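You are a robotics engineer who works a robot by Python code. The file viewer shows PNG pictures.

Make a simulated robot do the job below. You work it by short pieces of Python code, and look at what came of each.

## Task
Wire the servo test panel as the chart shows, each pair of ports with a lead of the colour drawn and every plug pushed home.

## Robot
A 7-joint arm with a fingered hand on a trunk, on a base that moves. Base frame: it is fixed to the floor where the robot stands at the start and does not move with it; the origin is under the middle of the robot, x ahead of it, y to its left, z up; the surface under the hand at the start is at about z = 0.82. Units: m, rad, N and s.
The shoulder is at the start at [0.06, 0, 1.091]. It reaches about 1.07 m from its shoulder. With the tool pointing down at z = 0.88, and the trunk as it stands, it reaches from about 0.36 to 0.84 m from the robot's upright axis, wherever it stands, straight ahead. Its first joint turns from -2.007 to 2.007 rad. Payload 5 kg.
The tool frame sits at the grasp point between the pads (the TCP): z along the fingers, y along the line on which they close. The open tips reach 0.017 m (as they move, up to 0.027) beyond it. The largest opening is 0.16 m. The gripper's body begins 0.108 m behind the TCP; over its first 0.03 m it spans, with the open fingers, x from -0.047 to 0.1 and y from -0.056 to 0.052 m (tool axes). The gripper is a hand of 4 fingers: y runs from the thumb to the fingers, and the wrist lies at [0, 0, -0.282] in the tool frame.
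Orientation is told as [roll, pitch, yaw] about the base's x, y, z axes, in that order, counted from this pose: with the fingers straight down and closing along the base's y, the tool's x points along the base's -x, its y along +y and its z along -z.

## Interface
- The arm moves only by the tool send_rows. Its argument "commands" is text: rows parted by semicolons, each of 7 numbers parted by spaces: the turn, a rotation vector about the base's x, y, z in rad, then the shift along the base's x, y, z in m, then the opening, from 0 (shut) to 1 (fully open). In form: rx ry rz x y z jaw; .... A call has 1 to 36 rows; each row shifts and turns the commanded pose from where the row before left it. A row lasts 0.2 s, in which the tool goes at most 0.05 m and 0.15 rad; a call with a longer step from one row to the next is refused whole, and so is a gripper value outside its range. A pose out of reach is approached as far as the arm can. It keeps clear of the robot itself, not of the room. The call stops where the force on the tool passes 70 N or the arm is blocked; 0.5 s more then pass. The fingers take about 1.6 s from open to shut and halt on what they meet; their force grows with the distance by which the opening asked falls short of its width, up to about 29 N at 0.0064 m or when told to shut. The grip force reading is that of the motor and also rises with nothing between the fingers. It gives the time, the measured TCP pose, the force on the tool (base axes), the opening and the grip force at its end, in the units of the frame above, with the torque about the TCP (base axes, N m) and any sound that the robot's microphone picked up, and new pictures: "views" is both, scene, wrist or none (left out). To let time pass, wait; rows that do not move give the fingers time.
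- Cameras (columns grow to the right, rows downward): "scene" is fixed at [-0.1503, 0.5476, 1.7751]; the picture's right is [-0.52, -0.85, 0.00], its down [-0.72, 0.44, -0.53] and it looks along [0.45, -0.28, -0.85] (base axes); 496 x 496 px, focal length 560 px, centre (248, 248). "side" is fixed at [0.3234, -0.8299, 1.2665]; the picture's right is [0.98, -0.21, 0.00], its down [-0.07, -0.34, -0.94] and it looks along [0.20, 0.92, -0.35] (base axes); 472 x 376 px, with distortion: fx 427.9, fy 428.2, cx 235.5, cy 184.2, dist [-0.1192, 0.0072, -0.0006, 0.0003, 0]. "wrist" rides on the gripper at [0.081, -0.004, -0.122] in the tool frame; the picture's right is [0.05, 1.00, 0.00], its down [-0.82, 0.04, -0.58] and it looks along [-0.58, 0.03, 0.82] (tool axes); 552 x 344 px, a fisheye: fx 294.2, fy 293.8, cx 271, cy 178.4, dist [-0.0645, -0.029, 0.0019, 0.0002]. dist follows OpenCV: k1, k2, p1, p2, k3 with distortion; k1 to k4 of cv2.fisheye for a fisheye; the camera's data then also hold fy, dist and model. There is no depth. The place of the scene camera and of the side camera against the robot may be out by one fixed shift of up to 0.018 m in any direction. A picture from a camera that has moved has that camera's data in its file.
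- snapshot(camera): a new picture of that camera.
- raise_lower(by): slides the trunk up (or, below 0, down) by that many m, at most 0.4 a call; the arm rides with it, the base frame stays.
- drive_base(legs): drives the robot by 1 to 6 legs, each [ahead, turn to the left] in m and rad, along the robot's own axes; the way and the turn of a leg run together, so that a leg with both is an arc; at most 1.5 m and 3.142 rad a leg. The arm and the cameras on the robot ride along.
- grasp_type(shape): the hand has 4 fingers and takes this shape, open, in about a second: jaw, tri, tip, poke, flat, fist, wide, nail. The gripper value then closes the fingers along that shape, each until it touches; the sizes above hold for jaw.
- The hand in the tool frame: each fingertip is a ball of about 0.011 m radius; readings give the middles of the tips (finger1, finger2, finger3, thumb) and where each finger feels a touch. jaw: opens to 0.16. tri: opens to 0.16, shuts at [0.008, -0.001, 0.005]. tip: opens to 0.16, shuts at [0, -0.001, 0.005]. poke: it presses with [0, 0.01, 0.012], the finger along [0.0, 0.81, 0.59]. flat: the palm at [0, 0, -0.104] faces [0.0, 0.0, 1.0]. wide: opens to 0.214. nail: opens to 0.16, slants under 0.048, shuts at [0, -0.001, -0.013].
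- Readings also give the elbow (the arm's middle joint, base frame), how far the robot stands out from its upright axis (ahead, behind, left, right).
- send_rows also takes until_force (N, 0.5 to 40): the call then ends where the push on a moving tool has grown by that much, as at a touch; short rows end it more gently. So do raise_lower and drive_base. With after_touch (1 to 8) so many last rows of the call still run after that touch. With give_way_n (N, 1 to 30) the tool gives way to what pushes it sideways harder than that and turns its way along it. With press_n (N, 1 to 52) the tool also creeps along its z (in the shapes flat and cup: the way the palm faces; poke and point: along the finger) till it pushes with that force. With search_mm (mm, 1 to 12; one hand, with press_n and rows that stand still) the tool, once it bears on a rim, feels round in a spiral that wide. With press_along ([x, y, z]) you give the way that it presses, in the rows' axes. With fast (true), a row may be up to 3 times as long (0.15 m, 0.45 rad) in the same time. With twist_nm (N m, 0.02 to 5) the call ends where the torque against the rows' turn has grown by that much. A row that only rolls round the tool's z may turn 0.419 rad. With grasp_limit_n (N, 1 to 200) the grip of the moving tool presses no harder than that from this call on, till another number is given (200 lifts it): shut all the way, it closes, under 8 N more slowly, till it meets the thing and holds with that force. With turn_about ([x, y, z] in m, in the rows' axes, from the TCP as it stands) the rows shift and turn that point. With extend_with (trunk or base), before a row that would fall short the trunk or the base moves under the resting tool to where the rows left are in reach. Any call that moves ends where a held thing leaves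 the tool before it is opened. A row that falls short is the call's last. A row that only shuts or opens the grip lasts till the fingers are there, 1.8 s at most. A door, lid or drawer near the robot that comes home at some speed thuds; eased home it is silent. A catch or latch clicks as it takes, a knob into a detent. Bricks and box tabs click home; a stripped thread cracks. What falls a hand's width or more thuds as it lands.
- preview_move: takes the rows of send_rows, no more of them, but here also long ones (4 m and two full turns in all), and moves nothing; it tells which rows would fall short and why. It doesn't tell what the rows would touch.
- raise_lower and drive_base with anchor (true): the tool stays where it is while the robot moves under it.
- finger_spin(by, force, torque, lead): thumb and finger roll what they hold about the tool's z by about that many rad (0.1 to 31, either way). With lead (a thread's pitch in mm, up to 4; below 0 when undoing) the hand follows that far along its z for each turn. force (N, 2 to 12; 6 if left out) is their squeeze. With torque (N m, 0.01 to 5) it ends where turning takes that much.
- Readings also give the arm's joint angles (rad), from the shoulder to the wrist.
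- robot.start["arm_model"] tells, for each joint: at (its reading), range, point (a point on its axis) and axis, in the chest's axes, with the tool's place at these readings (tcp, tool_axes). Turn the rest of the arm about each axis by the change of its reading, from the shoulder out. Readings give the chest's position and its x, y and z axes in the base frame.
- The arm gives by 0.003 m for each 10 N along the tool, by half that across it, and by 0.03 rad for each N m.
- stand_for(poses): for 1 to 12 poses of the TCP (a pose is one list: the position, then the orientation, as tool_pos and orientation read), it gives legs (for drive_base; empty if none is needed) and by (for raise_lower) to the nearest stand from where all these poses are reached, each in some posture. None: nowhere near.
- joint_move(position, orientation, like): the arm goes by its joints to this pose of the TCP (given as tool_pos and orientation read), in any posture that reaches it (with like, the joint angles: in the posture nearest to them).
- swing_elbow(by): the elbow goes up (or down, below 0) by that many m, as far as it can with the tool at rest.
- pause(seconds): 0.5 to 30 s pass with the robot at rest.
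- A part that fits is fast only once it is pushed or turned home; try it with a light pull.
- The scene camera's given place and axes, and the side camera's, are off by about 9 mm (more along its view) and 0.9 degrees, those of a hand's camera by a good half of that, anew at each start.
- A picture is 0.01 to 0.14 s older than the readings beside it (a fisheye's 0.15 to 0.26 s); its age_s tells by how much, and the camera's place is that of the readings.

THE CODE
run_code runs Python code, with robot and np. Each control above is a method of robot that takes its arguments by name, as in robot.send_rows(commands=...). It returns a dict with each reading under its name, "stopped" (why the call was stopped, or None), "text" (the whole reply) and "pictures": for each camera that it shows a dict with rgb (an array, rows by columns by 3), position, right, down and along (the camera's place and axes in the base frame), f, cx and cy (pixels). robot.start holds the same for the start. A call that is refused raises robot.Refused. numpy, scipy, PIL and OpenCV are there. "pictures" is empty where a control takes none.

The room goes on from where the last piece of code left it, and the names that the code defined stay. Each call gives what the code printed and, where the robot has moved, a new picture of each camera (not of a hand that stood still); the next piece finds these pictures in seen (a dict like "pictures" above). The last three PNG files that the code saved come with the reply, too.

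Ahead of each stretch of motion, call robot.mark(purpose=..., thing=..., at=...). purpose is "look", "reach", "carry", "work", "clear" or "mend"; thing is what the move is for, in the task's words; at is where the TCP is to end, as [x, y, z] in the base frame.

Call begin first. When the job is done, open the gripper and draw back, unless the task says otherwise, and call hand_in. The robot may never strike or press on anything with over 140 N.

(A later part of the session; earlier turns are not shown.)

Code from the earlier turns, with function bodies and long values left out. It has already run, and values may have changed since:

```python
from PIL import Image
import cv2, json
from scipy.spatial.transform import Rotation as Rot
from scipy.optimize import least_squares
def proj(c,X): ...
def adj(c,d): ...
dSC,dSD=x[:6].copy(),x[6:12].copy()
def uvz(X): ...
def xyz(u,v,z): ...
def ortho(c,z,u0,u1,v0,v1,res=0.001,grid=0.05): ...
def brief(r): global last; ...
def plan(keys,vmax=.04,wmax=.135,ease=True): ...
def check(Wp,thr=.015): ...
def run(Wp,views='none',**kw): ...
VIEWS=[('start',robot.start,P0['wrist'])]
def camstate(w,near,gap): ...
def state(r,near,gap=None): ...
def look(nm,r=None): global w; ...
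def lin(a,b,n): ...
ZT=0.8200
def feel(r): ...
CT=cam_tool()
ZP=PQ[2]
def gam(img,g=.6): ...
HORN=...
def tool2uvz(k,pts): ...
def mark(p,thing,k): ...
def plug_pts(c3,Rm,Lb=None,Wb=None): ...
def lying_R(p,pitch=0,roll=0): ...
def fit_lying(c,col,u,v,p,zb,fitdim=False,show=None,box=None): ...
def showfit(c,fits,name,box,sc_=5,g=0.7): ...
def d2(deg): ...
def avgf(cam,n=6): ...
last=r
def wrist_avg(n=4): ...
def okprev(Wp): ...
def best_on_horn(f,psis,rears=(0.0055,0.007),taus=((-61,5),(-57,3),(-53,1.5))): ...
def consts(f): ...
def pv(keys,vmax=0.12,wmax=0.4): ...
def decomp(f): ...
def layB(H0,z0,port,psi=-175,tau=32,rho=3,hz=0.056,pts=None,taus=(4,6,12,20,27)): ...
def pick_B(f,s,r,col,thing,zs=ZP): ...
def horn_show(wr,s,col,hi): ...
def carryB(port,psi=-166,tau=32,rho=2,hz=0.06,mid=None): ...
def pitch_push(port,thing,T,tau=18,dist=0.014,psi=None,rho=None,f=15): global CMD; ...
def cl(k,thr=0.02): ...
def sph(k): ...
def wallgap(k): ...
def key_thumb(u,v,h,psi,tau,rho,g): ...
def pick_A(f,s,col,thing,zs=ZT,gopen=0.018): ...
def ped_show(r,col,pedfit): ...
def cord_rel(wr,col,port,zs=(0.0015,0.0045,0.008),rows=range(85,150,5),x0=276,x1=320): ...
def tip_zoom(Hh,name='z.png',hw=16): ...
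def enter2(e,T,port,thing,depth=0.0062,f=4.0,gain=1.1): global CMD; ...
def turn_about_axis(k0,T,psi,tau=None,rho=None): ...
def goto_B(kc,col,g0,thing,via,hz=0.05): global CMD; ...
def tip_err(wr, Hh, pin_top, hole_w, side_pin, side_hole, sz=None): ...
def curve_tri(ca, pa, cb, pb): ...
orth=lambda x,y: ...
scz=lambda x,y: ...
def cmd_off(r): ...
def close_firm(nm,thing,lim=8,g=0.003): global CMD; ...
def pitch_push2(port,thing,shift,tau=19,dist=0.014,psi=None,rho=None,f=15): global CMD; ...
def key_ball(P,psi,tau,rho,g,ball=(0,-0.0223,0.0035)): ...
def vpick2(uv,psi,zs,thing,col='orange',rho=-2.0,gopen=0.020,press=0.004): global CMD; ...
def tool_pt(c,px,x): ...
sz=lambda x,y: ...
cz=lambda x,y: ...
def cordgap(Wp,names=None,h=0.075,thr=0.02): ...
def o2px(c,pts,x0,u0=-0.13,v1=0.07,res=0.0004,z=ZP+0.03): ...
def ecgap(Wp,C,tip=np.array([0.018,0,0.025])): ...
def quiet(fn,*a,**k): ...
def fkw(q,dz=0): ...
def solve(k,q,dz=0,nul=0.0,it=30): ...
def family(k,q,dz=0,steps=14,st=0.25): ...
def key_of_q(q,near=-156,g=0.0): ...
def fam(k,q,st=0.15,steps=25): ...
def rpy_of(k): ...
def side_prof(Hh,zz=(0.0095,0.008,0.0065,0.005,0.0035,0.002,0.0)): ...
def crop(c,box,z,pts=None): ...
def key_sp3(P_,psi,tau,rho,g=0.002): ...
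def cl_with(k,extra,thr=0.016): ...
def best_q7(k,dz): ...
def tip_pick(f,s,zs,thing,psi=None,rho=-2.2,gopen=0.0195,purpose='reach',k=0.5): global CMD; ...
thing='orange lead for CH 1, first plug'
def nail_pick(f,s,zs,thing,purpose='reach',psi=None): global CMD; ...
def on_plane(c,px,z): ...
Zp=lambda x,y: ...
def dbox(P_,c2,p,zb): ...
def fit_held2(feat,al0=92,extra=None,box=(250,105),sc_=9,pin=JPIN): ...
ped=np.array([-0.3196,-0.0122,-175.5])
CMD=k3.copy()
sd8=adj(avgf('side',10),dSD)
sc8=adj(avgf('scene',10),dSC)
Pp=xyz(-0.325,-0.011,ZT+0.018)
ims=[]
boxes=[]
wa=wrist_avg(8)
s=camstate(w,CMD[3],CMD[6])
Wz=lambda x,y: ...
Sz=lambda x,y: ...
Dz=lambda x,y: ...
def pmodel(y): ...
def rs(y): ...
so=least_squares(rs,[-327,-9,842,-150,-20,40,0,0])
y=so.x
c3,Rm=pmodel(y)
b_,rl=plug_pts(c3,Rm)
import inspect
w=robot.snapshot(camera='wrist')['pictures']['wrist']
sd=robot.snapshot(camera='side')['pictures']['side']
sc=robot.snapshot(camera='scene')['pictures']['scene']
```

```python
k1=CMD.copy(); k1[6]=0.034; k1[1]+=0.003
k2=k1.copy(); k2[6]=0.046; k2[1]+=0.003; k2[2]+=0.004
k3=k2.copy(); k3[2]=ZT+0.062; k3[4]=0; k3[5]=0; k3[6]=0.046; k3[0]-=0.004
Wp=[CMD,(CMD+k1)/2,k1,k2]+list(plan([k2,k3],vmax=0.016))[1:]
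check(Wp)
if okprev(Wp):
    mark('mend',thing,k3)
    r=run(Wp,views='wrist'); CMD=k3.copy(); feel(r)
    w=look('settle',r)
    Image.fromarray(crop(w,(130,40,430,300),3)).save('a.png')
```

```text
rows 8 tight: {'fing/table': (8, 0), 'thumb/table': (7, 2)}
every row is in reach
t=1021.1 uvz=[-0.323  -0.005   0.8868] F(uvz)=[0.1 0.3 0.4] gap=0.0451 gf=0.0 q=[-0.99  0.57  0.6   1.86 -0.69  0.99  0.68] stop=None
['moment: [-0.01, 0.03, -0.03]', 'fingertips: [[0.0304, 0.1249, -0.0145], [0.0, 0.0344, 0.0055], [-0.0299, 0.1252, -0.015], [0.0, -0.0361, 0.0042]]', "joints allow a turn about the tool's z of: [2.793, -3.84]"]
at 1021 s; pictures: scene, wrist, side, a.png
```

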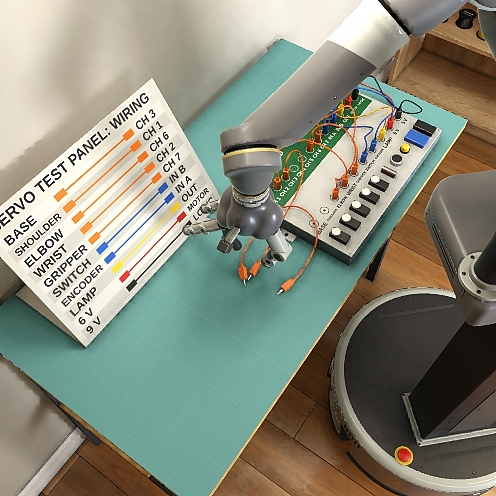

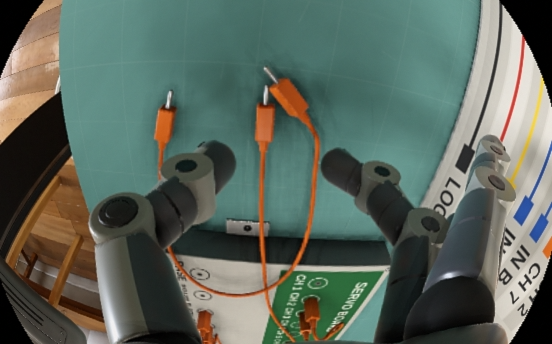

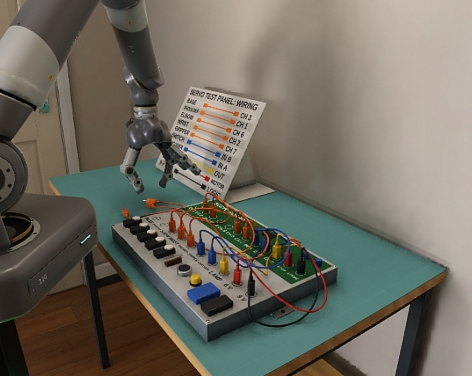

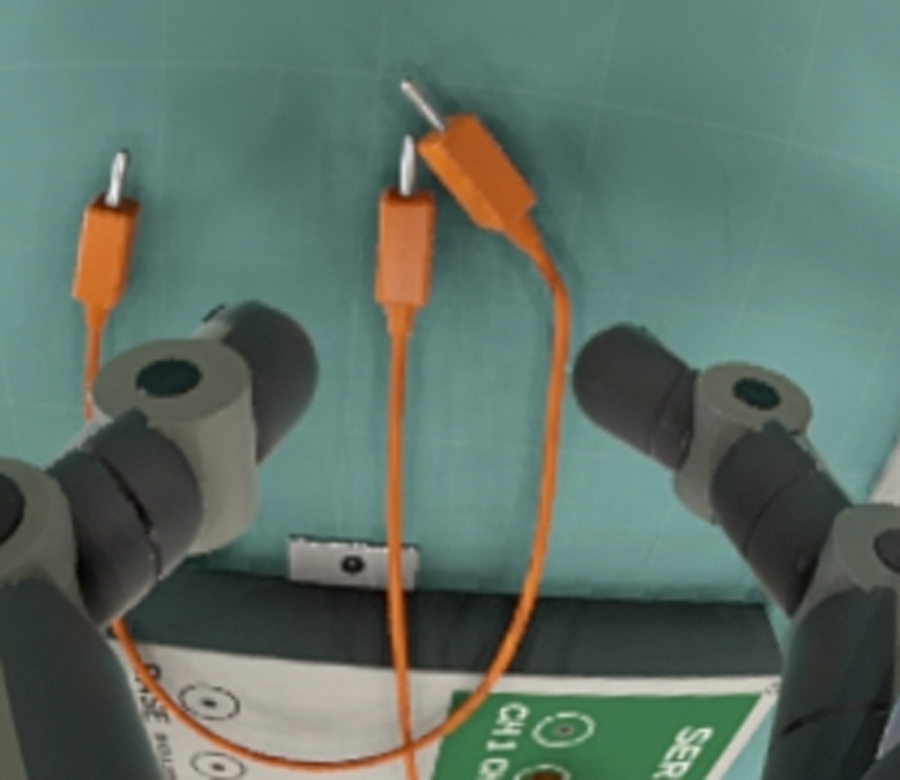

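```python
wa=wrist_avg(6); w=look('settle2'); w['rgb']=wa['rgb'].astype(np.uint8)
s=camstate(w,CMD[3],CMD[6]); print(s,CMD)
fits=[]
for nm,(u,v,p) in dict(YA=(-0.340,0.004,-140),XB=(-0.323,-0.013,-176),YB=(-0.33,-0.095,178)).items():
    f,er=fit_lying(w,'orange',u,v,p,ZT); print(nm,f,er); fits.append((xyz(f[0],f[1],ZT+0.006),lying_R(f[2]))); globals()['f'+nm]=f
showfit(w,fits,'a.png',(140,50,340,170),6)
sc=adj(avgf('scene',4),dSC) if 'dSC' in globals() else avgf('scene',4)
Image.fromarray(np.clip(ortho(sc,ZT+0.004,-0.40,-0.08,-0.17,0.12,res=0.0004),0,255).astype(np.uint8)).save('b.png')
sd=avgf('side',8); Image.fromarray(crop(sd,(105,180,225,260),8)).save('c.png')
```

```text
[  -0.3225   -0.0041    0.8821 -176.2721    0.3473   -0.1229    0.046 ] [  -0.3231   -0.0063    0.882  -176.        0.        0.        0.046 ]
YA [  -0.3415    0.0017 -134.0407    0.024     0.012 ] 0.18915393319099183
XB [  -0.3207   -0.0122 -177.6191    0.024     0.012 ] 0.16192105540708474
YB [ -0.3132  -0.0861 168.1203   0.024    0.012 ] 0.11036781233883924
at 1021 s; pictures: a.png, b.png, c.png
```

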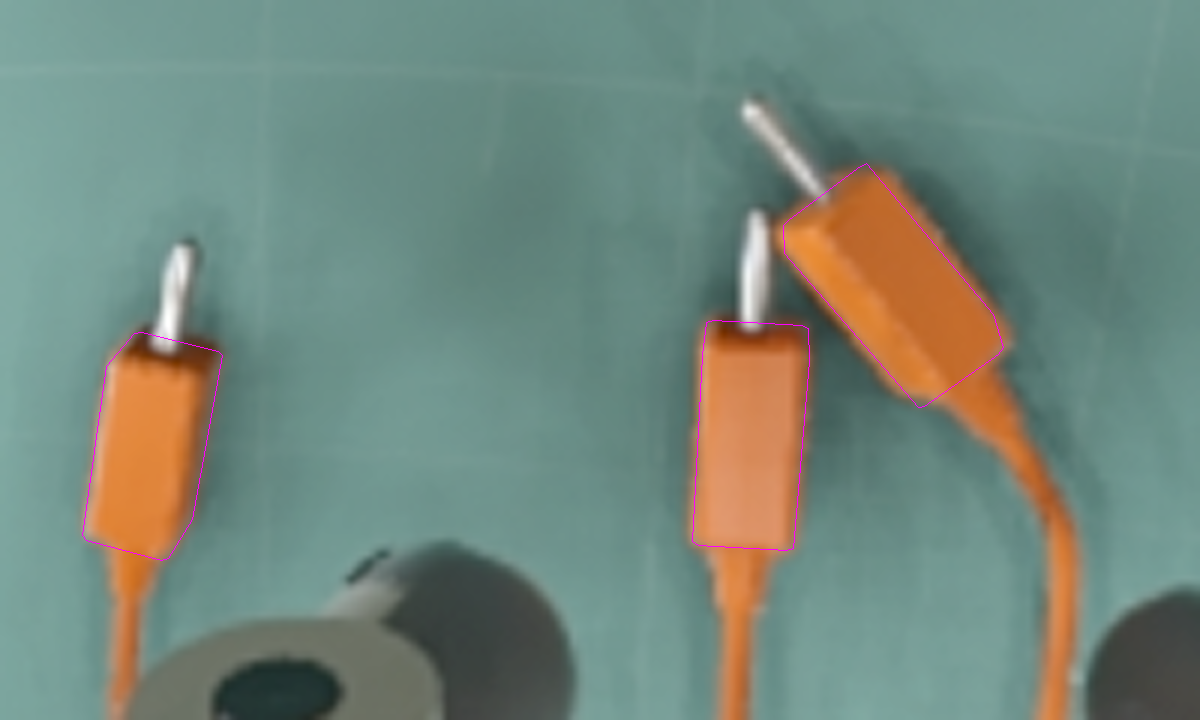

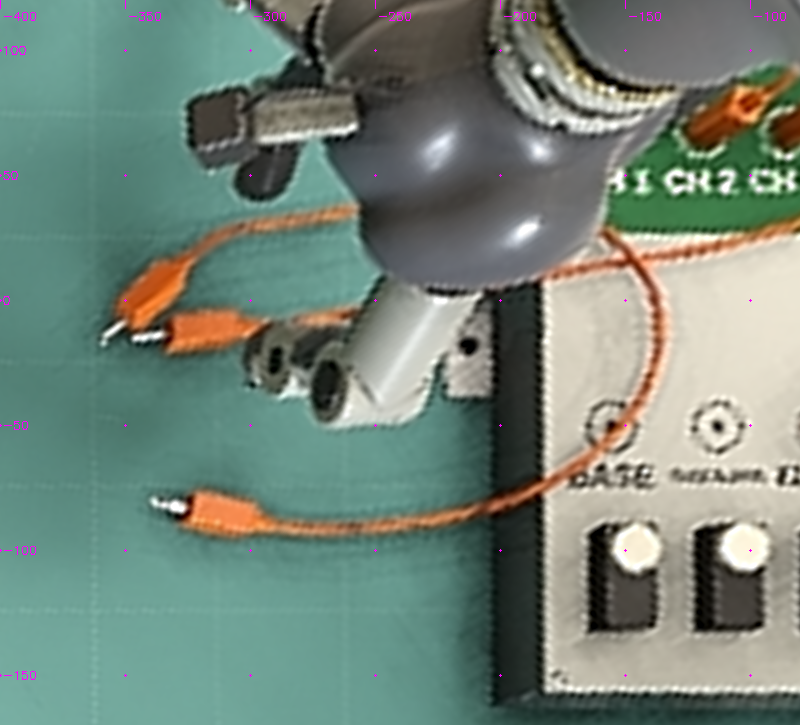

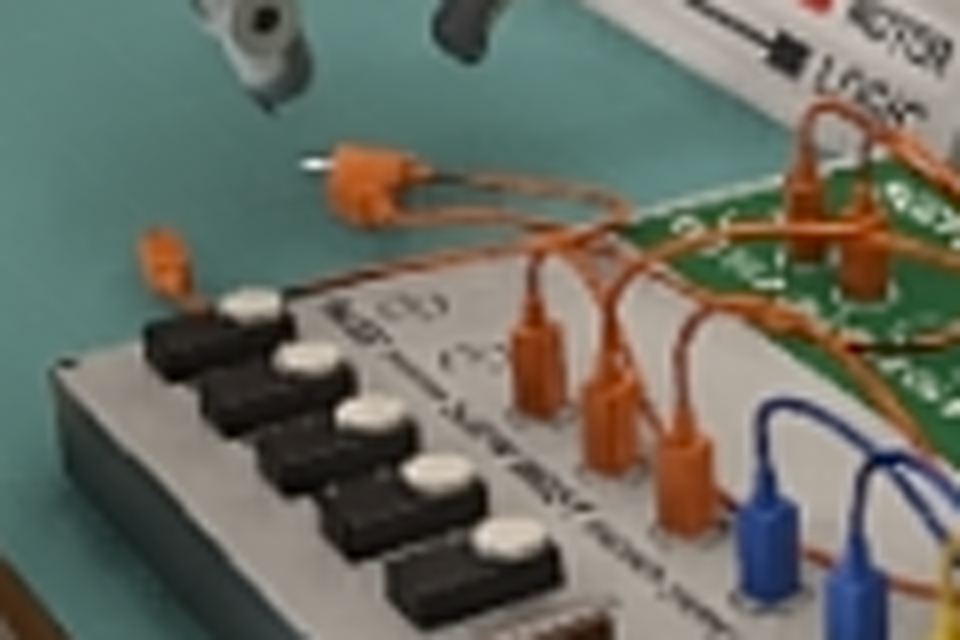

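```python
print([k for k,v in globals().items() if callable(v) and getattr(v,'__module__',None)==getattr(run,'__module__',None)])
sdA=adj(avgf('side',12),dSD); scA=avgf('scene',8)
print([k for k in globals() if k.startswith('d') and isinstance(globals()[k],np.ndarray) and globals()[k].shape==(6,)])
Pb=xyz(fYB[0],fYB[1],ZT+0.01)
def zoomat(c,P,h=22,z=14):
    q=proj(c,P).ravel().round().astype(int); box=np.array([q[0]-h,q[1]-h,q[0]+h,q[1]+h]); return crop(c,box,z),box
scB=adj(scA,dSC) if 'dSC' in globals() else scA
i1,b1=zoomat(w,Pb,35,9); i2,b2=zoomat(sdA,Pb,15,21); i3,b3=zoomat(scB,Pb,15,21); print(b1,b2,b3)
Image.fromarray(np.hstack([i1,i2,i3])).save('a.png')
```

```text
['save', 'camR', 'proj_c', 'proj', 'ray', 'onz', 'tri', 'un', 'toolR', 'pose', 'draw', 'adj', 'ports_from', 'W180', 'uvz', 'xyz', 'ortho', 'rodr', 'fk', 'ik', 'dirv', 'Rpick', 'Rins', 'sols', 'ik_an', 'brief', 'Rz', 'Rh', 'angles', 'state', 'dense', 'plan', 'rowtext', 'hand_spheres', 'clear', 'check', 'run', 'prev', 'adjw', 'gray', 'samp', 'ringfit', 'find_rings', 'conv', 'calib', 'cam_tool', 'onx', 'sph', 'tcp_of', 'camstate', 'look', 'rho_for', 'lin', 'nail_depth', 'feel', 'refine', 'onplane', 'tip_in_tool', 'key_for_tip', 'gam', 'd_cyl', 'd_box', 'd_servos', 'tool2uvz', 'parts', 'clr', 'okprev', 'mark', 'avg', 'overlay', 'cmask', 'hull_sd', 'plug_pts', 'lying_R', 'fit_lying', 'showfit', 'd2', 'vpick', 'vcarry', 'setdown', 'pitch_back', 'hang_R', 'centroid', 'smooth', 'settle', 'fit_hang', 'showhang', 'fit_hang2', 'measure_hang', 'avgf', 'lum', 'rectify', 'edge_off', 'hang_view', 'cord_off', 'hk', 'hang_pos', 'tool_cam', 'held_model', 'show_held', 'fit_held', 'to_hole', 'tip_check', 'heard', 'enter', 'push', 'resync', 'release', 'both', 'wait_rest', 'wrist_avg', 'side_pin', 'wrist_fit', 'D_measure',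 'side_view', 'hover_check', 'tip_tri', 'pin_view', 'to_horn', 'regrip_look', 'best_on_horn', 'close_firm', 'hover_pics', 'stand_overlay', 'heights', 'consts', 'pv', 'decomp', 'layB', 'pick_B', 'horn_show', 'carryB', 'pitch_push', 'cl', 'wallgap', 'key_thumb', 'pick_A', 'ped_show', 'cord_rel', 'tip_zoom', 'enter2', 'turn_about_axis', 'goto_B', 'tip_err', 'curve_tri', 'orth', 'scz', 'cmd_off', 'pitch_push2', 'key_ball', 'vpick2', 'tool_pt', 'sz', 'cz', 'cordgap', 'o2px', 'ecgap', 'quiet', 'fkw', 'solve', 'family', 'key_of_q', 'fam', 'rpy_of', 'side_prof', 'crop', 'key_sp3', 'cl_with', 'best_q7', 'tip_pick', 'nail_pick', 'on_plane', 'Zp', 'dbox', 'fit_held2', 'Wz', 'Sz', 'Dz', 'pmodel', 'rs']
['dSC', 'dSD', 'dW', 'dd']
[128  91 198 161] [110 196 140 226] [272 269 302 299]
at 1021 s; pictures: a.png
```

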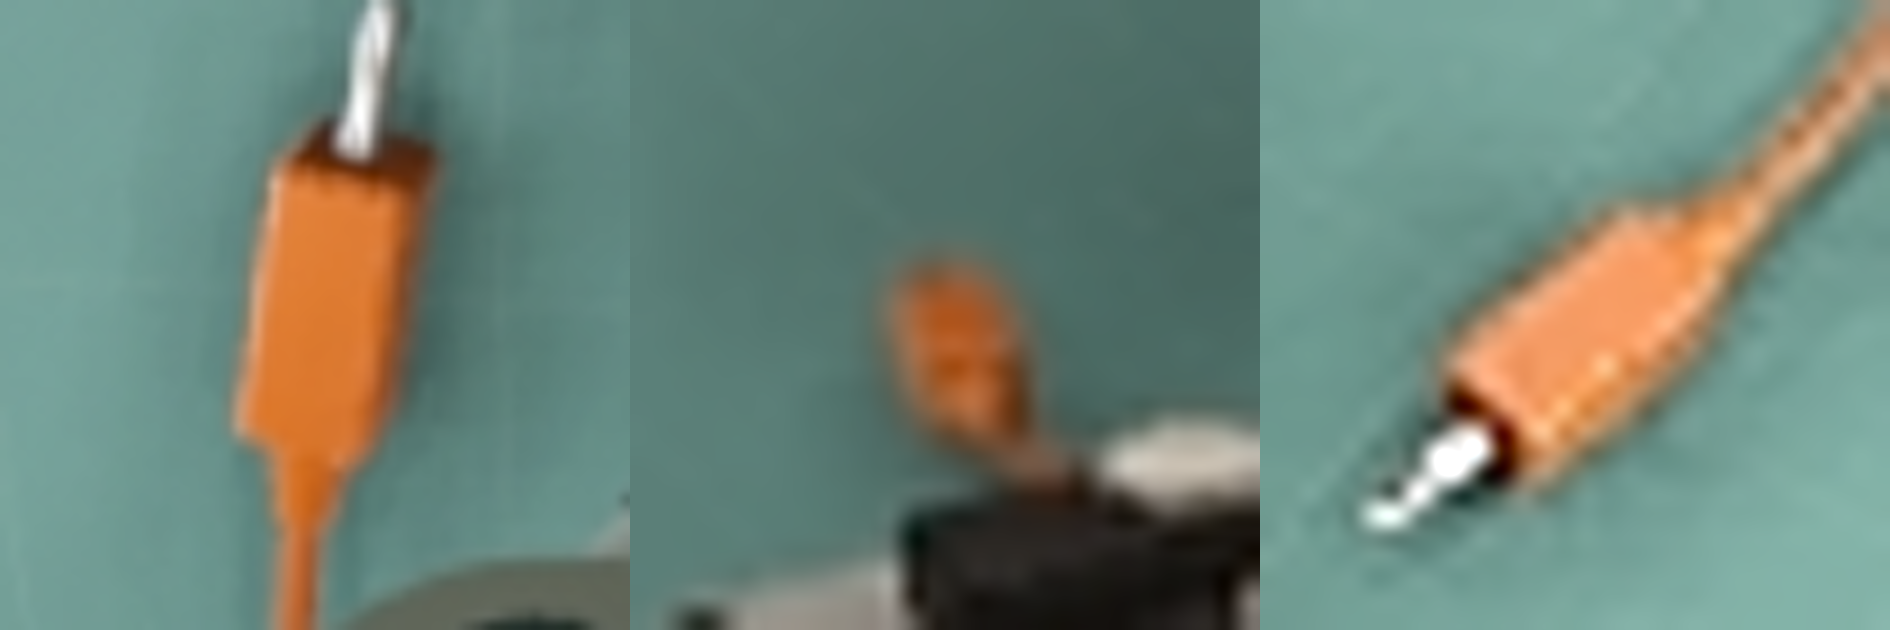

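```python
for i,(nm,l,c) in enumerate(VIEWS[-60:]):
    try:
        st=state(l,-150); print(len(VIEWS)-60+i,nm,round(l['time'],1) if 'time' in l else '',np.round(st[:3],4),np.round(st[3:6],1),round(l['finger_gap'],4),np.round(l['fingertips'][1],4),np.round(l['fingertips'][3],4),np.round(l['fingertips'][0],3))
    except Exception as e: print(nm,e)
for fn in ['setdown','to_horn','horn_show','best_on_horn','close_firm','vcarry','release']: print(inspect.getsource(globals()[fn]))
```

```text
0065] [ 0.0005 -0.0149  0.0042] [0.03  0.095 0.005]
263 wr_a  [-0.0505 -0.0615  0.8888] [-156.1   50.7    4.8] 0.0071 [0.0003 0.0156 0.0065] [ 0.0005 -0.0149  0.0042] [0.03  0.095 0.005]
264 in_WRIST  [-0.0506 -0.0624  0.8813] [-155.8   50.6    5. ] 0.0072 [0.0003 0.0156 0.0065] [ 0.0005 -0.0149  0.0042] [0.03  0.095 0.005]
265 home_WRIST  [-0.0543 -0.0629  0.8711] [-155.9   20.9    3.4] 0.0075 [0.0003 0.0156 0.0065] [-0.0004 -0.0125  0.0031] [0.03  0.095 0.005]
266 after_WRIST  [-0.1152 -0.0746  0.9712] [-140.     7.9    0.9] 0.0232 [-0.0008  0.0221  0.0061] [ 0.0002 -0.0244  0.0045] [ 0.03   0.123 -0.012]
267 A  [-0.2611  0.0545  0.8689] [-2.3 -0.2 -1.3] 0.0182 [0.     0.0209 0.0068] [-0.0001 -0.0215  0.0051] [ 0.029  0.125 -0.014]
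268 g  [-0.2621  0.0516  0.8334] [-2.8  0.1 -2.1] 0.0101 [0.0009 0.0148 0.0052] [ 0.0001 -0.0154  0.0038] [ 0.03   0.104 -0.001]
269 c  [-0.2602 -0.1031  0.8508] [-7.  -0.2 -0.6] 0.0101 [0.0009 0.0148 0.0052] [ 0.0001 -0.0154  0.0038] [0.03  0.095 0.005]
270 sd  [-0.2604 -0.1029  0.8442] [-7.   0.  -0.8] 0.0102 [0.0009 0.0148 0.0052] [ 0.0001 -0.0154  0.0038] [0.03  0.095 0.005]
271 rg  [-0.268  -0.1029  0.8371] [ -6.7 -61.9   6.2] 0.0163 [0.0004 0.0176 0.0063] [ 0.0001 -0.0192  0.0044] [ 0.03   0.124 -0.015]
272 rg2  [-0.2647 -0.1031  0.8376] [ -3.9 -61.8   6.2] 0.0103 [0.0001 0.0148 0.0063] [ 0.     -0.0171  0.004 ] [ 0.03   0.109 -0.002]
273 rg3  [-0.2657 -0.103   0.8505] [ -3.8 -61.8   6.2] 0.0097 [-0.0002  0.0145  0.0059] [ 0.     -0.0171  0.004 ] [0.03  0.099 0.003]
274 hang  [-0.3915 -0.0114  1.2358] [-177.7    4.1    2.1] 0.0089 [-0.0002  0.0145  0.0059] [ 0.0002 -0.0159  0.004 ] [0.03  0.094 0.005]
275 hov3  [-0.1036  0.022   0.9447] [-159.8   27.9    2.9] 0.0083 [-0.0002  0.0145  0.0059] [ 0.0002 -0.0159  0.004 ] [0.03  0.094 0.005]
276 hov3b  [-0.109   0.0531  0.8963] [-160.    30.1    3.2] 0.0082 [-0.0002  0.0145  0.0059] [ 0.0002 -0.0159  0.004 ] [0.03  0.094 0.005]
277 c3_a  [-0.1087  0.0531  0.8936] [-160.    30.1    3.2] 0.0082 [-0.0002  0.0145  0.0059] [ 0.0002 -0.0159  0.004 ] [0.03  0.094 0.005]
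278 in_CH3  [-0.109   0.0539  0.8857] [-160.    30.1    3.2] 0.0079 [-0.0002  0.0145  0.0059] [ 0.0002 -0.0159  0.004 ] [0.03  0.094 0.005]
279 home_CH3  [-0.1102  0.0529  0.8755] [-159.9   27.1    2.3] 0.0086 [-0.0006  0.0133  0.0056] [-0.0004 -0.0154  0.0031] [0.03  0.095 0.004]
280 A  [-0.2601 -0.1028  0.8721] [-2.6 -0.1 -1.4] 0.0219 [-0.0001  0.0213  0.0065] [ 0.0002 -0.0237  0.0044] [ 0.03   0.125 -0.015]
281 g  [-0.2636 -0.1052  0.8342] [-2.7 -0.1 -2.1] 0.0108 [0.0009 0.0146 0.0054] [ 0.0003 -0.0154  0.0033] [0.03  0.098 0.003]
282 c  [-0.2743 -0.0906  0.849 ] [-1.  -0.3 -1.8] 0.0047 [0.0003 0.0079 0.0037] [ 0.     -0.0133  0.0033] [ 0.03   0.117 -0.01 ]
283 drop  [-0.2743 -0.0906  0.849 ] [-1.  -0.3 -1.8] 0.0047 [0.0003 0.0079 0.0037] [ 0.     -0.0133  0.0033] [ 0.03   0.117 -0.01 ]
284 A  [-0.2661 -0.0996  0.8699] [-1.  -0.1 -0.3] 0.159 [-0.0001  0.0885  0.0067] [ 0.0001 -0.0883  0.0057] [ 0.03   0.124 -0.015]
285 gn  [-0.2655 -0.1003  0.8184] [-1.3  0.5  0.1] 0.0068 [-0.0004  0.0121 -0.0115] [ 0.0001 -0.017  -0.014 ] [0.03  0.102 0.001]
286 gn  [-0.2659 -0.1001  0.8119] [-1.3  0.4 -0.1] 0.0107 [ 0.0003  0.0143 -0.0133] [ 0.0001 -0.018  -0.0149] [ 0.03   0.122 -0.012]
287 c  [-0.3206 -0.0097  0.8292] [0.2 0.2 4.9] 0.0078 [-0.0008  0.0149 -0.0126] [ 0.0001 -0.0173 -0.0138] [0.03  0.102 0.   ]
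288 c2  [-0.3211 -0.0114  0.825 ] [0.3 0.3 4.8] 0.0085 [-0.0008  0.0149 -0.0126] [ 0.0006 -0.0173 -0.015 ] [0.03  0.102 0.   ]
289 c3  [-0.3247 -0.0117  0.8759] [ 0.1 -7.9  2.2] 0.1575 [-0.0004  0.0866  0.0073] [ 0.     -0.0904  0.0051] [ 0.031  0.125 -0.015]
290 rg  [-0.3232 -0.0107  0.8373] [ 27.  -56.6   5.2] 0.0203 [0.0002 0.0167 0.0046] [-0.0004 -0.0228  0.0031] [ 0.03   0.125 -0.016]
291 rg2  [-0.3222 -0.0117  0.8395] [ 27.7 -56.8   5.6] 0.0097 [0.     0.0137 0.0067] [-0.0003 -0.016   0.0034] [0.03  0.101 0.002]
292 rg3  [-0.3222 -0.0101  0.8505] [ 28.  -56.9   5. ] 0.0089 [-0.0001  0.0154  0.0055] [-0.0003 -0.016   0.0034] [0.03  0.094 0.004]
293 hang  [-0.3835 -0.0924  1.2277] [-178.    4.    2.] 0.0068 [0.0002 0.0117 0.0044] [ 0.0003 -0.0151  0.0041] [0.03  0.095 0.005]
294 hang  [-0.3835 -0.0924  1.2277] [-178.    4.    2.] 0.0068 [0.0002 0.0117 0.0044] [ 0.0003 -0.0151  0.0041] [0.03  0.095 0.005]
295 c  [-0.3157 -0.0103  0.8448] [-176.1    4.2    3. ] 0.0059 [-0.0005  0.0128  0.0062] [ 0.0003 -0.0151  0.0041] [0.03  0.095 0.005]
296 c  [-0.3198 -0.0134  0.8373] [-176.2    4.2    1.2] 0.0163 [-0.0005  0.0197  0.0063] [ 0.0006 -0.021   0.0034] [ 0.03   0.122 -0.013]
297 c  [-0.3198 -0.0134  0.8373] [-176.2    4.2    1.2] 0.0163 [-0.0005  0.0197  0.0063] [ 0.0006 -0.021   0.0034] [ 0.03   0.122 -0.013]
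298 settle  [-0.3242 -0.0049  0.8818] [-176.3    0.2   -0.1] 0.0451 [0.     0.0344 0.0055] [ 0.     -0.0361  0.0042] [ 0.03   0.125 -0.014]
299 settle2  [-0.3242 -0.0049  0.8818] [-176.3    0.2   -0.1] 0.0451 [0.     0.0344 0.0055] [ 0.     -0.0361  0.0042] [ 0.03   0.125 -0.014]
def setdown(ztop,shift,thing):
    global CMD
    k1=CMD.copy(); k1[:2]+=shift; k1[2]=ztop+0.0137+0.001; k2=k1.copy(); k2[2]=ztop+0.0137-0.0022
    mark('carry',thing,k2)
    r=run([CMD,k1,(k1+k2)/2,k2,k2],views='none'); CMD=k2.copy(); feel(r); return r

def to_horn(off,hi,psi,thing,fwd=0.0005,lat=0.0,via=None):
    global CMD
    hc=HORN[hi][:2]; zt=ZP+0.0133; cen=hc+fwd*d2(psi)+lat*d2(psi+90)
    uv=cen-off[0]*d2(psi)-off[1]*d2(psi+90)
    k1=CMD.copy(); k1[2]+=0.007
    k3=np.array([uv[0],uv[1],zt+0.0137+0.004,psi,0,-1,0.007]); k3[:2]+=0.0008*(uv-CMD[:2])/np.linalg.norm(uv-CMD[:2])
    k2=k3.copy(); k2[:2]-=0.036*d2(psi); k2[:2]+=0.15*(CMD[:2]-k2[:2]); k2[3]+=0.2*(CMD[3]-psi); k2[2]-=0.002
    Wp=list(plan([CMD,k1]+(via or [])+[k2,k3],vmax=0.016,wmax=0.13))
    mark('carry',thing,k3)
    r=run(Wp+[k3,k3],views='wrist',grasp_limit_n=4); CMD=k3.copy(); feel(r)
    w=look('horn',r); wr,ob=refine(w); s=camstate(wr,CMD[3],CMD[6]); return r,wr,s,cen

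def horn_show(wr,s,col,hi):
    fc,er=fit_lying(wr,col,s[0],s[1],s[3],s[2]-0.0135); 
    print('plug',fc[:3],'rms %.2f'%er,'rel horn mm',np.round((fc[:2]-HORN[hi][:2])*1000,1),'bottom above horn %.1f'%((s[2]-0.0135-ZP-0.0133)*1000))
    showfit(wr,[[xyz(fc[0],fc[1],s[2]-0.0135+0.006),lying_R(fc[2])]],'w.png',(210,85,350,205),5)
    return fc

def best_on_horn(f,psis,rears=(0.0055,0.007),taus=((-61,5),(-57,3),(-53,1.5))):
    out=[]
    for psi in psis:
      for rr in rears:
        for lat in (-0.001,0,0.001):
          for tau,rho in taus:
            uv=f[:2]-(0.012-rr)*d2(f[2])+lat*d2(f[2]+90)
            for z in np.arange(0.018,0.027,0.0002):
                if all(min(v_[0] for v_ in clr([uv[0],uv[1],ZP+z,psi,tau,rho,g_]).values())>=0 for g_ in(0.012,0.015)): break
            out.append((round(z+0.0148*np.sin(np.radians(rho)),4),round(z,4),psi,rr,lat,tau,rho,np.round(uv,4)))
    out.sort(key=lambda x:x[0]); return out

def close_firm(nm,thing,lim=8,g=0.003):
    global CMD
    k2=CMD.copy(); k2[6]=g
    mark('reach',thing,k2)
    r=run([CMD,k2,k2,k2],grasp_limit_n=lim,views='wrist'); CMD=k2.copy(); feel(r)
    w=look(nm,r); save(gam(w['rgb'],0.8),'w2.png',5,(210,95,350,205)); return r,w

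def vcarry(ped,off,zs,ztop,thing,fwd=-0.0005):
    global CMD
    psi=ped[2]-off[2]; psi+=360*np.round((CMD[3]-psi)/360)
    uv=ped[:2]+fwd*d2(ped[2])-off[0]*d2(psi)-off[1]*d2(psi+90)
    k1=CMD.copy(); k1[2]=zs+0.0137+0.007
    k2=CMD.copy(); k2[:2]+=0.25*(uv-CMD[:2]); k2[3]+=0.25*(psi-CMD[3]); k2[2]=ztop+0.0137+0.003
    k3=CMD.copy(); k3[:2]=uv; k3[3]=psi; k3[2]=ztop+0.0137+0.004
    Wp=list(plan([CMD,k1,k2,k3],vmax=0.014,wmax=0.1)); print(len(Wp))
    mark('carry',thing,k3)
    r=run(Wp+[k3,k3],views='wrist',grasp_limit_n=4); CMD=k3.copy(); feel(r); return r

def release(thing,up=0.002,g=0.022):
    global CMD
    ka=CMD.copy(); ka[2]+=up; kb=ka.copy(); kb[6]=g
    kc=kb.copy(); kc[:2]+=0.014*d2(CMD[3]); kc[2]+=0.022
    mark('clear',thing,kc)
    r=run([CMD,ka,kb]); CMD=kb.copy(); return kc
at 1021 s; pictures: none, as the robot has not moved
```

```python
def nail_pick2(f,zs,thing,purpose='reach',psi=None,rho=1.2,corr=(0,0),via=None):
    global CMD
    psi=f[2]+360*np.round((CMD[3]-f[2])/360) if psi is None else psi
    uv=f[:2]+0.0005*d2(psi)+0.001*d2(psi+90)*0+np.array(corr)
    k0=np.array([uv[0],uv[1],zs+0.028,psi,0,rho,0.021]); k1=k0.copy(); k1[2]=zs+0.000; k2=k0.copy(); k2[2]=zs-0.0105
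    if via is None:
        km=k0.copy(); km[2]=max(CMD[2]-0.012,zs+0.04); km[:2]+=0.18*(CMD[:2]-uv); km[3]+=0.18*(CMD[3]-psi); km[6]=0.03; via=[km]
    Wp=list(plan([CMD]+via+[k0,k1],vmax=0.016,wmax=0.12))
    W2=list(lin(k1,k2,5))
    if not okprev(Wp+W2[1:]): return None
    mark(purpose,thing,k2)
    r=run(Wp,views='none'); CMD=k1.copy()
    r=run(W2,until_force=2.5,views='wrist'); CMD=k2.copy(); feel(r)
    if r['stopped']: CMD[:3]+=cmd_off(r)
    w=look('n0',r); s=camstate(w,CMD[3],CMD[6]); print('cam',s,'CMD',CMD)
    fg,er=fit_lying(w,'orange',f[0],f[1],f[2],s[2]+0.0075); print(fg,er)
    off=np.array([(fg[:2]-s[:2])@d2(s[3]),(fg[:2]-s[:2])@d2(s[3]+90),(fg[2]-s[3]+180)%360-180]); print('off',off)
    showfit(w,[[xyz(fg[0],fg[1],s[2]+0.0075+0.006),lying_R(fg[2])]],'w.png',(190,90,370,230),5)
    return r,off
def nail_shut(thing,lim=5):
    global CMD
    k3=CMD.copy(); k3[6]=0.0
    mark('reach',thing,k3)
    r=run([CMD,k3,k3,k3],press_n=3,grasp_limit_n=lim,views='wrist'); CMD=k3.copy(); feel(r)
    o=cmd_off(r); CMD[:3]+=o; print('cmd off',o,'state',state(r,CMD[3]))
    w=look('gn',r); s=camstate(w,CMD[3],CMD[6]); print(s)
    fg,er=fit_lying(w,'orange',s[0],s[1],s[3],s[2]+0.0075); print(fg,er)
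    off=np.array([(fg[:2]-s[:2])@d2(s[3]),(fg[:2]-s[:2])@d2(s[3]+90),(fg[2]-s[3]+180)%360-180]); print('off',off)
    showfit(w,[[xyz(fg[0],fg[1],s[2]+0.0075+0.006),lying_R(fg[2])]],'w.png',(190,90,370,230),5)
    return r,off
thing='orange lead for SHOULDER, first plug'
mark('reach',thing,np.r_[fYB[:2],ZT-0.007,fYB[2],0,0,0.021])
r=robot.grasp_type(shape='nail'); brief(r); CMD[6]=0.16
out=nail_pick2(fYB,ZT,thing,corr=(0,-0.0005))
```

```text
t=1022.0 uvz=[-0.323  -0.0051  0.8867] F(uvz)=[ 0.1  0.3 -0.9] gap=0.1595 gf=0.1 q=[-0.99  0.57  0.6   1.86 -0.69  1.    0.68] stop=None
every row is in reach
t=1024.5 uvz=[-0.3123 -0.0868  0.8254] F(uvz)=[ 1.2  0.2 -0.1] gap=0.0365 gf=0.0 q=[-1.11  0.54  0.53  2.11 -0.68  0.71  1.22] stop=None
t=1026.0 uvz=[-0.3121 -0.0865  0.8194] F(uvz)=[0.2 0.5 0.9] gap=0.0206 gf=0.1 q=[-1.12  0.55  0.52  2.11 -0.69  0.7   1.24] stop=stopped in row 5: the force on the tool changed by as much as was asked; the commanded pose now lies on the row's line, as far along as the tool got
['moment: [0.0, 0.0, -0.02]', 'fingertips: [[0.0298, 0.1232, -0.013], [0.0003, 0.0213, -0.0125], [-0.0299, 0.1233, -0.0124], [0.0002, -0.023, -0.0142]]', 'touch: [-, -, -, [-0.0005, -0.0225, -0.0008]]', "joints allow a turn about the tool's z of: [2.269, -4.538]"]
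cam [  -0.3135   -0.0842    0.8151 -191.9055    0.2242    1.1814    0.021 ] CMD [  -0.3138   -0.0861    0.8135 -191.8797    0.        1.2       0.021 ]
[ -0.3162  -0.0852 168.1623   0.024    0.012 ] 0.12412561726281732
off [0.0025 0.0016 0.0678]
at 1026 s; pictures: scene, wrist, side, w.png
```

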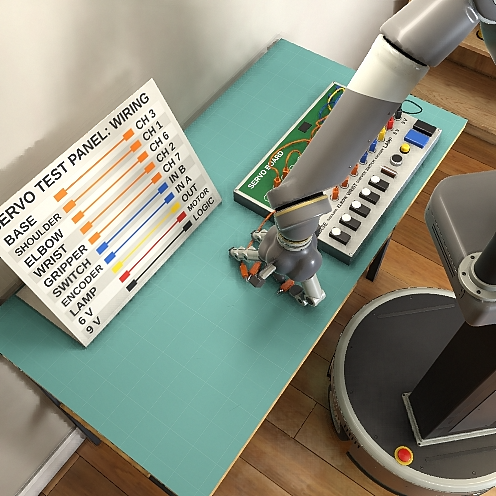

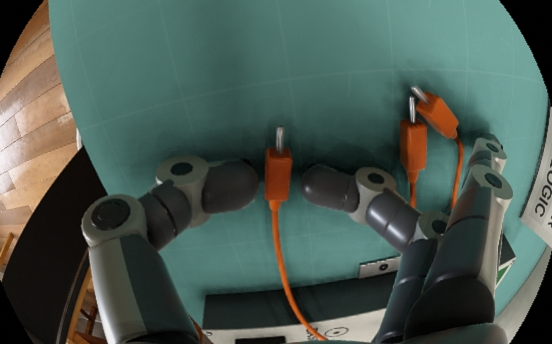

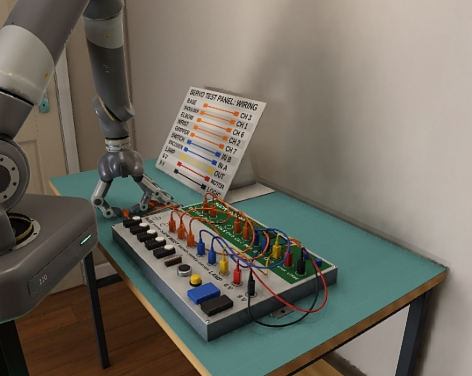

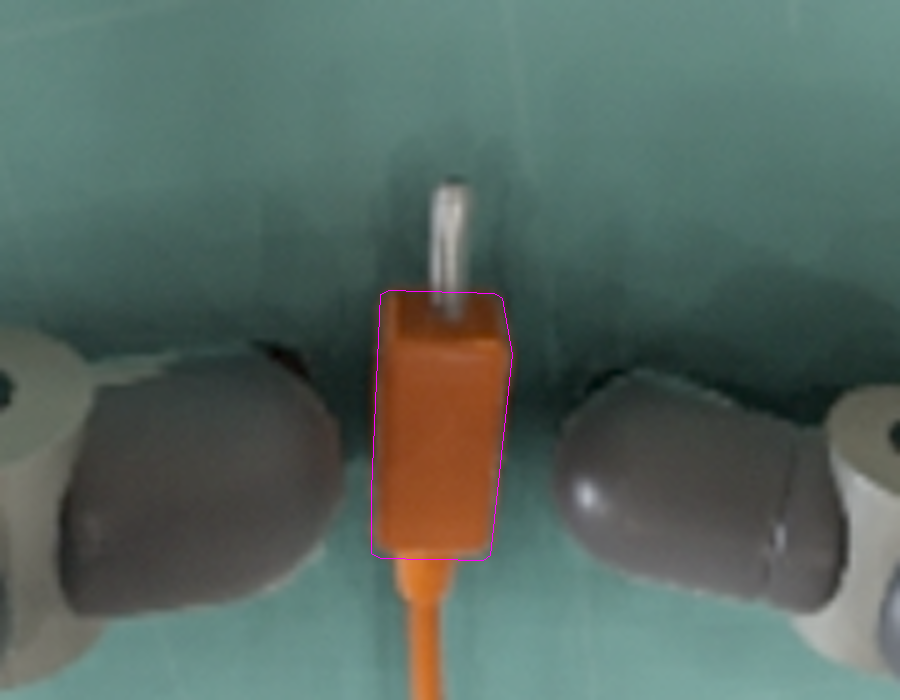

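```python
r,off=nail_shut(thing)
```

```text
t=1027.7 uvz=[-0.3131 -0.0835  0.8199] F(uvz)=[0.7 2.9 4.7] gap=0.0077 gf=5.3 q=[-1.13  0.54  0.51  2.11 -0.7   0.69  1.27] stop=None
['moment: [0.15, -0.51, -0.07]', 'fingertips: [[0.0302, 0.112, -0.0035], [-0.0002, 0.0131, -0.0124], [-0.0292, 0.1134, -0.0053], [0.0003, -0.0182, -0.0138]]', 'touch: [[0.0302, 0.112, 0.0043], [-0.0001, 0.0048, -0.0117], [-0.0302, 0.1118, 0.0038], [-0.0002, -0.0071, -0.0144]]', "joints allow a turn about the tool's z of: [2.269, -4.538]"]
cmd off [0.0003 0.0001 0.0002] state [  -0.3142   -0.0828    0.8149 -192.1391    0.1147    2.1772    0.0077]
[  -0.3141   -0.0828    0.8145 -192.2038   -0.0845    2.1974    0.    ]
[  -0.3171   -0.084  -191.9084    0.024     0.012 ] 0.2486037228679156
off [0.0026 0.0018 0.2954]
at 1028 s; pictures: scene, wrist, side, w.png
```

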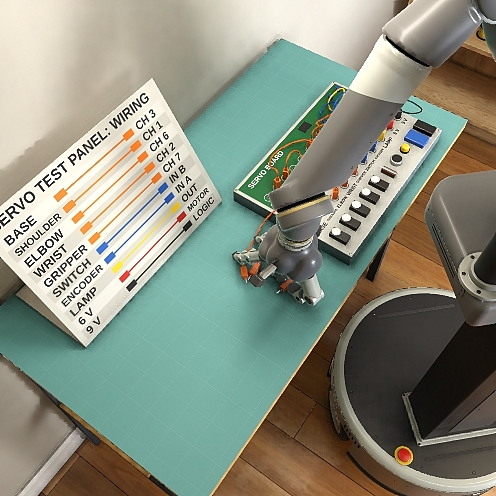

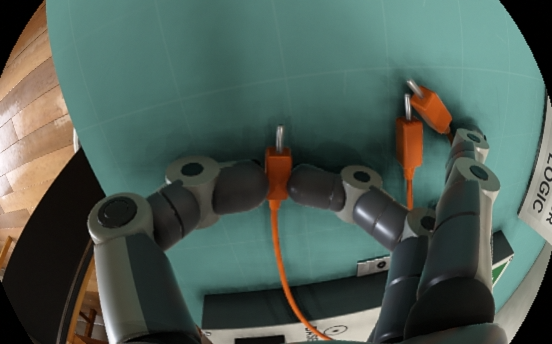

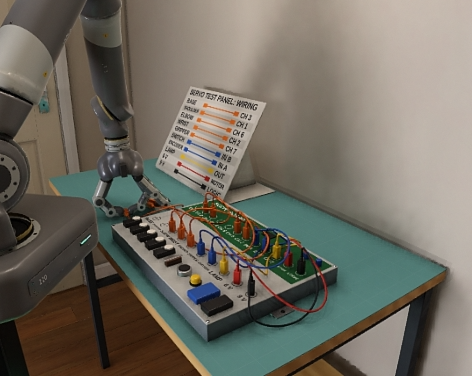

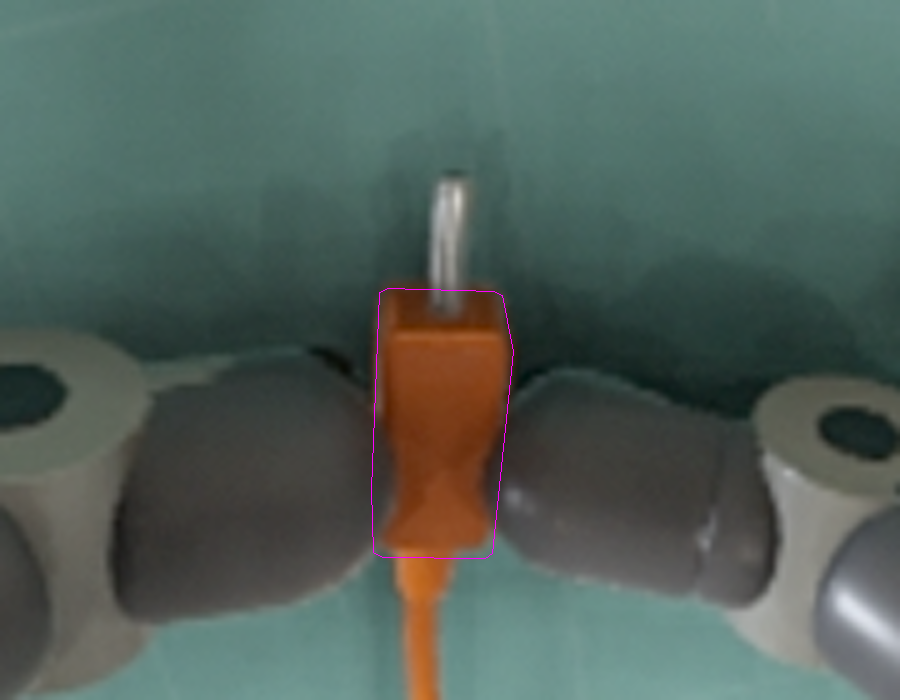

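```python
k1=CMD.copy(); k1[2]+=0.004; k2=CMD.copy(); k2[2]+=0.011; k2[5]=2.5; k3=CMD.copy(); k3[2]+=0.019; k3[5]=3.5;  k4=CMD.copy(); k4[2]+=0.026; k4[5]=4
mark('carry',thing,k4)
r=run([CMD,k1,k2,k3,k4],views='wrist'); CMD=k4.copy(); feel(r)
w=look('lift',r); s=camstate(w,CMD[3],CMD[6]); print(s)
Image.fromarray(crop(w,(190,90,370,230),5)).save('w.png')
```

```text
t=1029.0 uvz=[-0.3123 -0.0859  0.8454] F(uvz)=[-0.8 -0.9  0.2] gap=0.0077 gf=5.1 q=[-1.14  0.48  0.52  2.12 -0.69  0.73  1.25] stop=None
['moment: [0.01, 0.03, 0.02]', 'fingertips: [[0.0303, 0.1027, 0.0016], [-0.0002, 0.0131, -0.0124], [-0.0299, 0.1112, -0.0026], [0.0003, -0.0182, -0.0138]]', 'touch: [-, [-0.0001, 0.0053, -0.0115], -, [-0.0002, -0.0067, -0.0146]]', "joints allow a turn about the tool's z of: [2.094, -4.538]"]
[  -0.3124   -0.0844    0.8407 -192.2124    0.4114    3.6922    0.    ]
at 1029 s; pictures: scene, wrist, side, w.png
```

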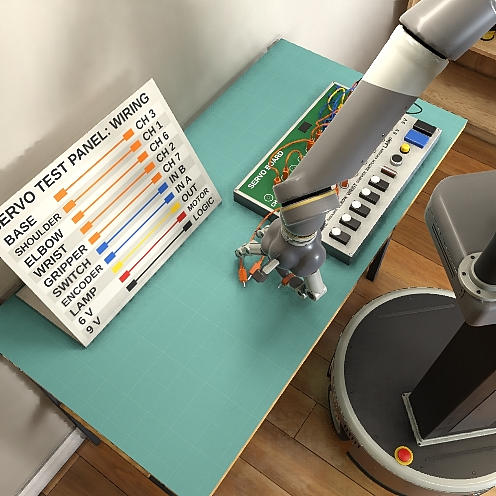

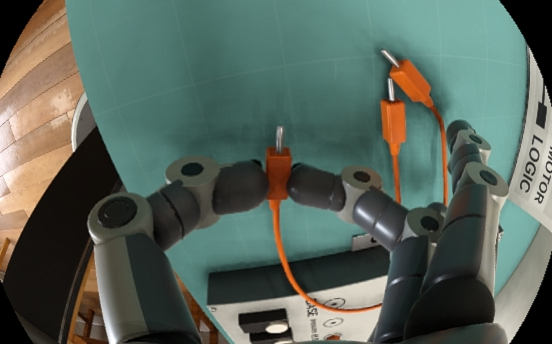

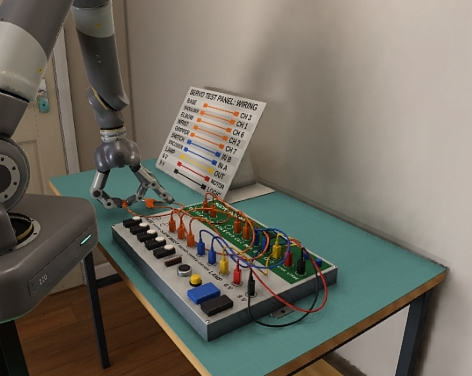

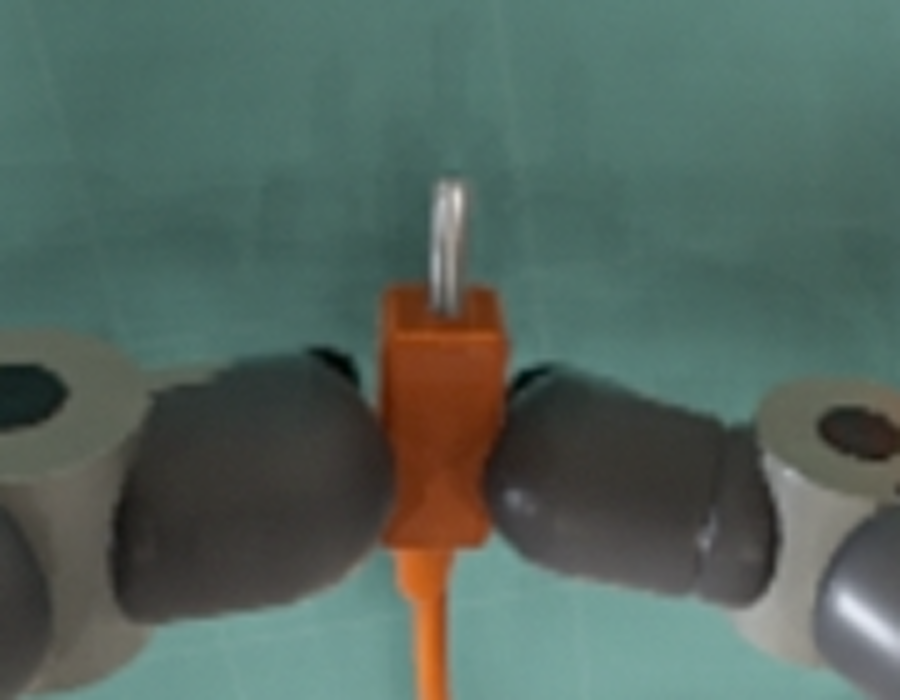

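```python
sd=avgf('side',6); Image.fromarray(crop(sd,(100,165,230,250),8)).save('a.png')
Image.fromarray(crop(w,(330,30,540,330),3)).save('b.png')
# features of held plug in tool frame
feat=dict(tip=(452,178),fl=(393,331),fr=(503,334),rl=(384,544),rr=(490,547))
F={k_:np.array(v_,float)/5-0.5+np.array([190,90]) for k_,v_ in feat.items()}
def rs(y):
    Rm=Rot.from_euler('y',y[3]-90,degrees=True).as_matrix()@Rot.from_euler('z',y[4],degrees=True).as_matrix(); c3=y[:3]/1000
    P=lambda x,yy,z:proj(CT,c3+Rm@np.array([x,yy,z]))[0]
    o=list((P(0.0255,0,0)-F['tip'])/0.5)
    for nm_,x,yy in(('fl',1,-1),('fr',1,1),('rl',-1,-1),('rr',-1,1)): o+=list((P(x*0.0118,yy*0.0055,-0.0058)-F[nm_])/0.4)
    o+=[(P(0.0118,0,0.0058)[1]-(287/5-0.5+90))/0.4]
    return np.array(o)
so=least_squares(rs,[2,-1,-8,90,0]); print(so.x.round(2),np.sqrt(np.diag(np.linalg.inv(so.jac.T@so.jac))).round(2),so.fun.round(1))
for psi in (-100,-108,-115,-122):
    b=best_on_horn(np.r_[HORN[0][:2],psi],[psi],rears=(0.0062,),taus=((-60,5),(-56,2),(-52,1)))
    for x in b:
        if x[4]==0:
            k=np.r_[x[7],ZP+x[1],psi,x[5],x[6],0.0148]; print(psi,x[1],x[5],x[6],cl(k,0.012),end=' '); cordgap([k],thr=0.012)
```

```text
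[ 1.7  -0.46 -3.8  81.69 -0.81] [0.63 0.11 0.89 1.08 0.36] [ 0.1 -0.1 -1.3 -0.1  1.3  0.1 -0.3 -0.2  0.3 -0.5  0.9]
-100 0.0222 -52 1 {'fing/panel': 11, 'fing/servos': 2, 'thumb/panel': 11, 'thumb/servos': 4, 'thk/ELBOW': 7} cords: {'thk/ELBOW': (1, 0), 'palm/CH2': (-2, 0)}
-100 0.0224 -56 2 {'fing/panel': 12, 'fing/servos': 2, 'thumb/panel': 10, 'thumb/servos': 3, 'thd/servos': 12, 'thk/ELBOW': 3} cords: {'thk/ELBOW': (-1, 0), 'palm/CH2': (-12, 0), 'palm/CH3': (3, 0), 'box/CH2': (10, 0)}
-100 0.0222 -60 5 {'fing/servos': 3, 'thumb/panel': 9, 'thumb/servos': 3, 'thd/servos': 9, 'thk/ELBOW': -4, 'palm/CH2': 11, 'box/CH2': 7} cords: {'thk/ELBOW': (-3, 0), 'palm/CH2': (-23, 0), 'palm/CH3': (-8, 0), 'box/CH2': (8, 0)}
-108 0.0224 -56 2 {'fing/panel': 12, 'fing/servos': 2, 'thumb/panel': 10, 'thumb/servos': 4, 'thd/servos': 10, 'thk/ELBOW': 4} cords: {'thk/ELBOW': (2, 0), 'palm/CH2': (-8, 0), 'palm/CH3': (-5, 0)}
-108 0.0226 -52 1 {'fing/panel': 12, 'fing/servos': 2, 'thumb/panel': 11, 'thumb/servos': 4, 'thk/ELBOW': 9} cords: {'thk/ELBOW': (5, 0), 'palm/CH2': (1, 0), 'palm/CH3': (6, 0)}
-108 0.0234 -60 5 {'fing/servos': 3, 'thumb/panel': 10, 'thumb/servos': 4, 'thd/servos': 8, 'thk/ELBOW': -1} cords: {'thk/ELBOW': (0, 0), 'palm/CH2': (-15, 0), 'palm/CH3': (-15, 0)}
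-115 0.0224 -56 2 {'fing/panel': 12, 'fing/servos': 1, 'thumb/panel': 10, 'thumb/servos': 4, 'thd/servos': 10, 'thk/ELBOW': 10} cords: {'thk/ELBOW': (9, 0), 'palm/CH2': (1, 0), 'palm/CH3': (-4, 0)}
-115 0.0226 -52 1 {'fing/panel': 12, 'fing/servos': 1, 'thumb/panel': 11, 'thumb/servos': 4} cords: {'thk/ELBOW': (12, 0), 'palm/CH2': (9, 0), 'palm/CH3': (6, 0)}
-115 0.0238 -60 5 {'fing/servos': 4, 'thumb/panel': 11, 'thumb/servos': 4, 'thd/servos': 8, 'thk/ELBOW': 6} cords: {'thk/ELBOW': (8, 0), 'palm/CH2': (-2, 0), 'palm/CH3': (-12, 0)}
-122 0.0224 -56 2 {'fing/panel': 12, 'fing/servos': 2, 'thumb/panel': 10, 'thumb/servos': 3, 'thd/servos': 10} cords: {'palm/CH3': (2, 0)}
-122 0.0226 -52 1 {'fing/panel': 12, 'fing/servos': 2, 'thumb/panel': 11, 'thumb/servos': 4} cords: {'palm/CH3': (11, 0)}
-122 0.0236 -60 5 {'fing/servos': 3, 'thumb/panel': 11, 'thumb/servos': 3, 'thd/servos': 8} cords: {'palm/CH3': (-3, 0)}
at 1029 s; pictures: a.png, b.png
```

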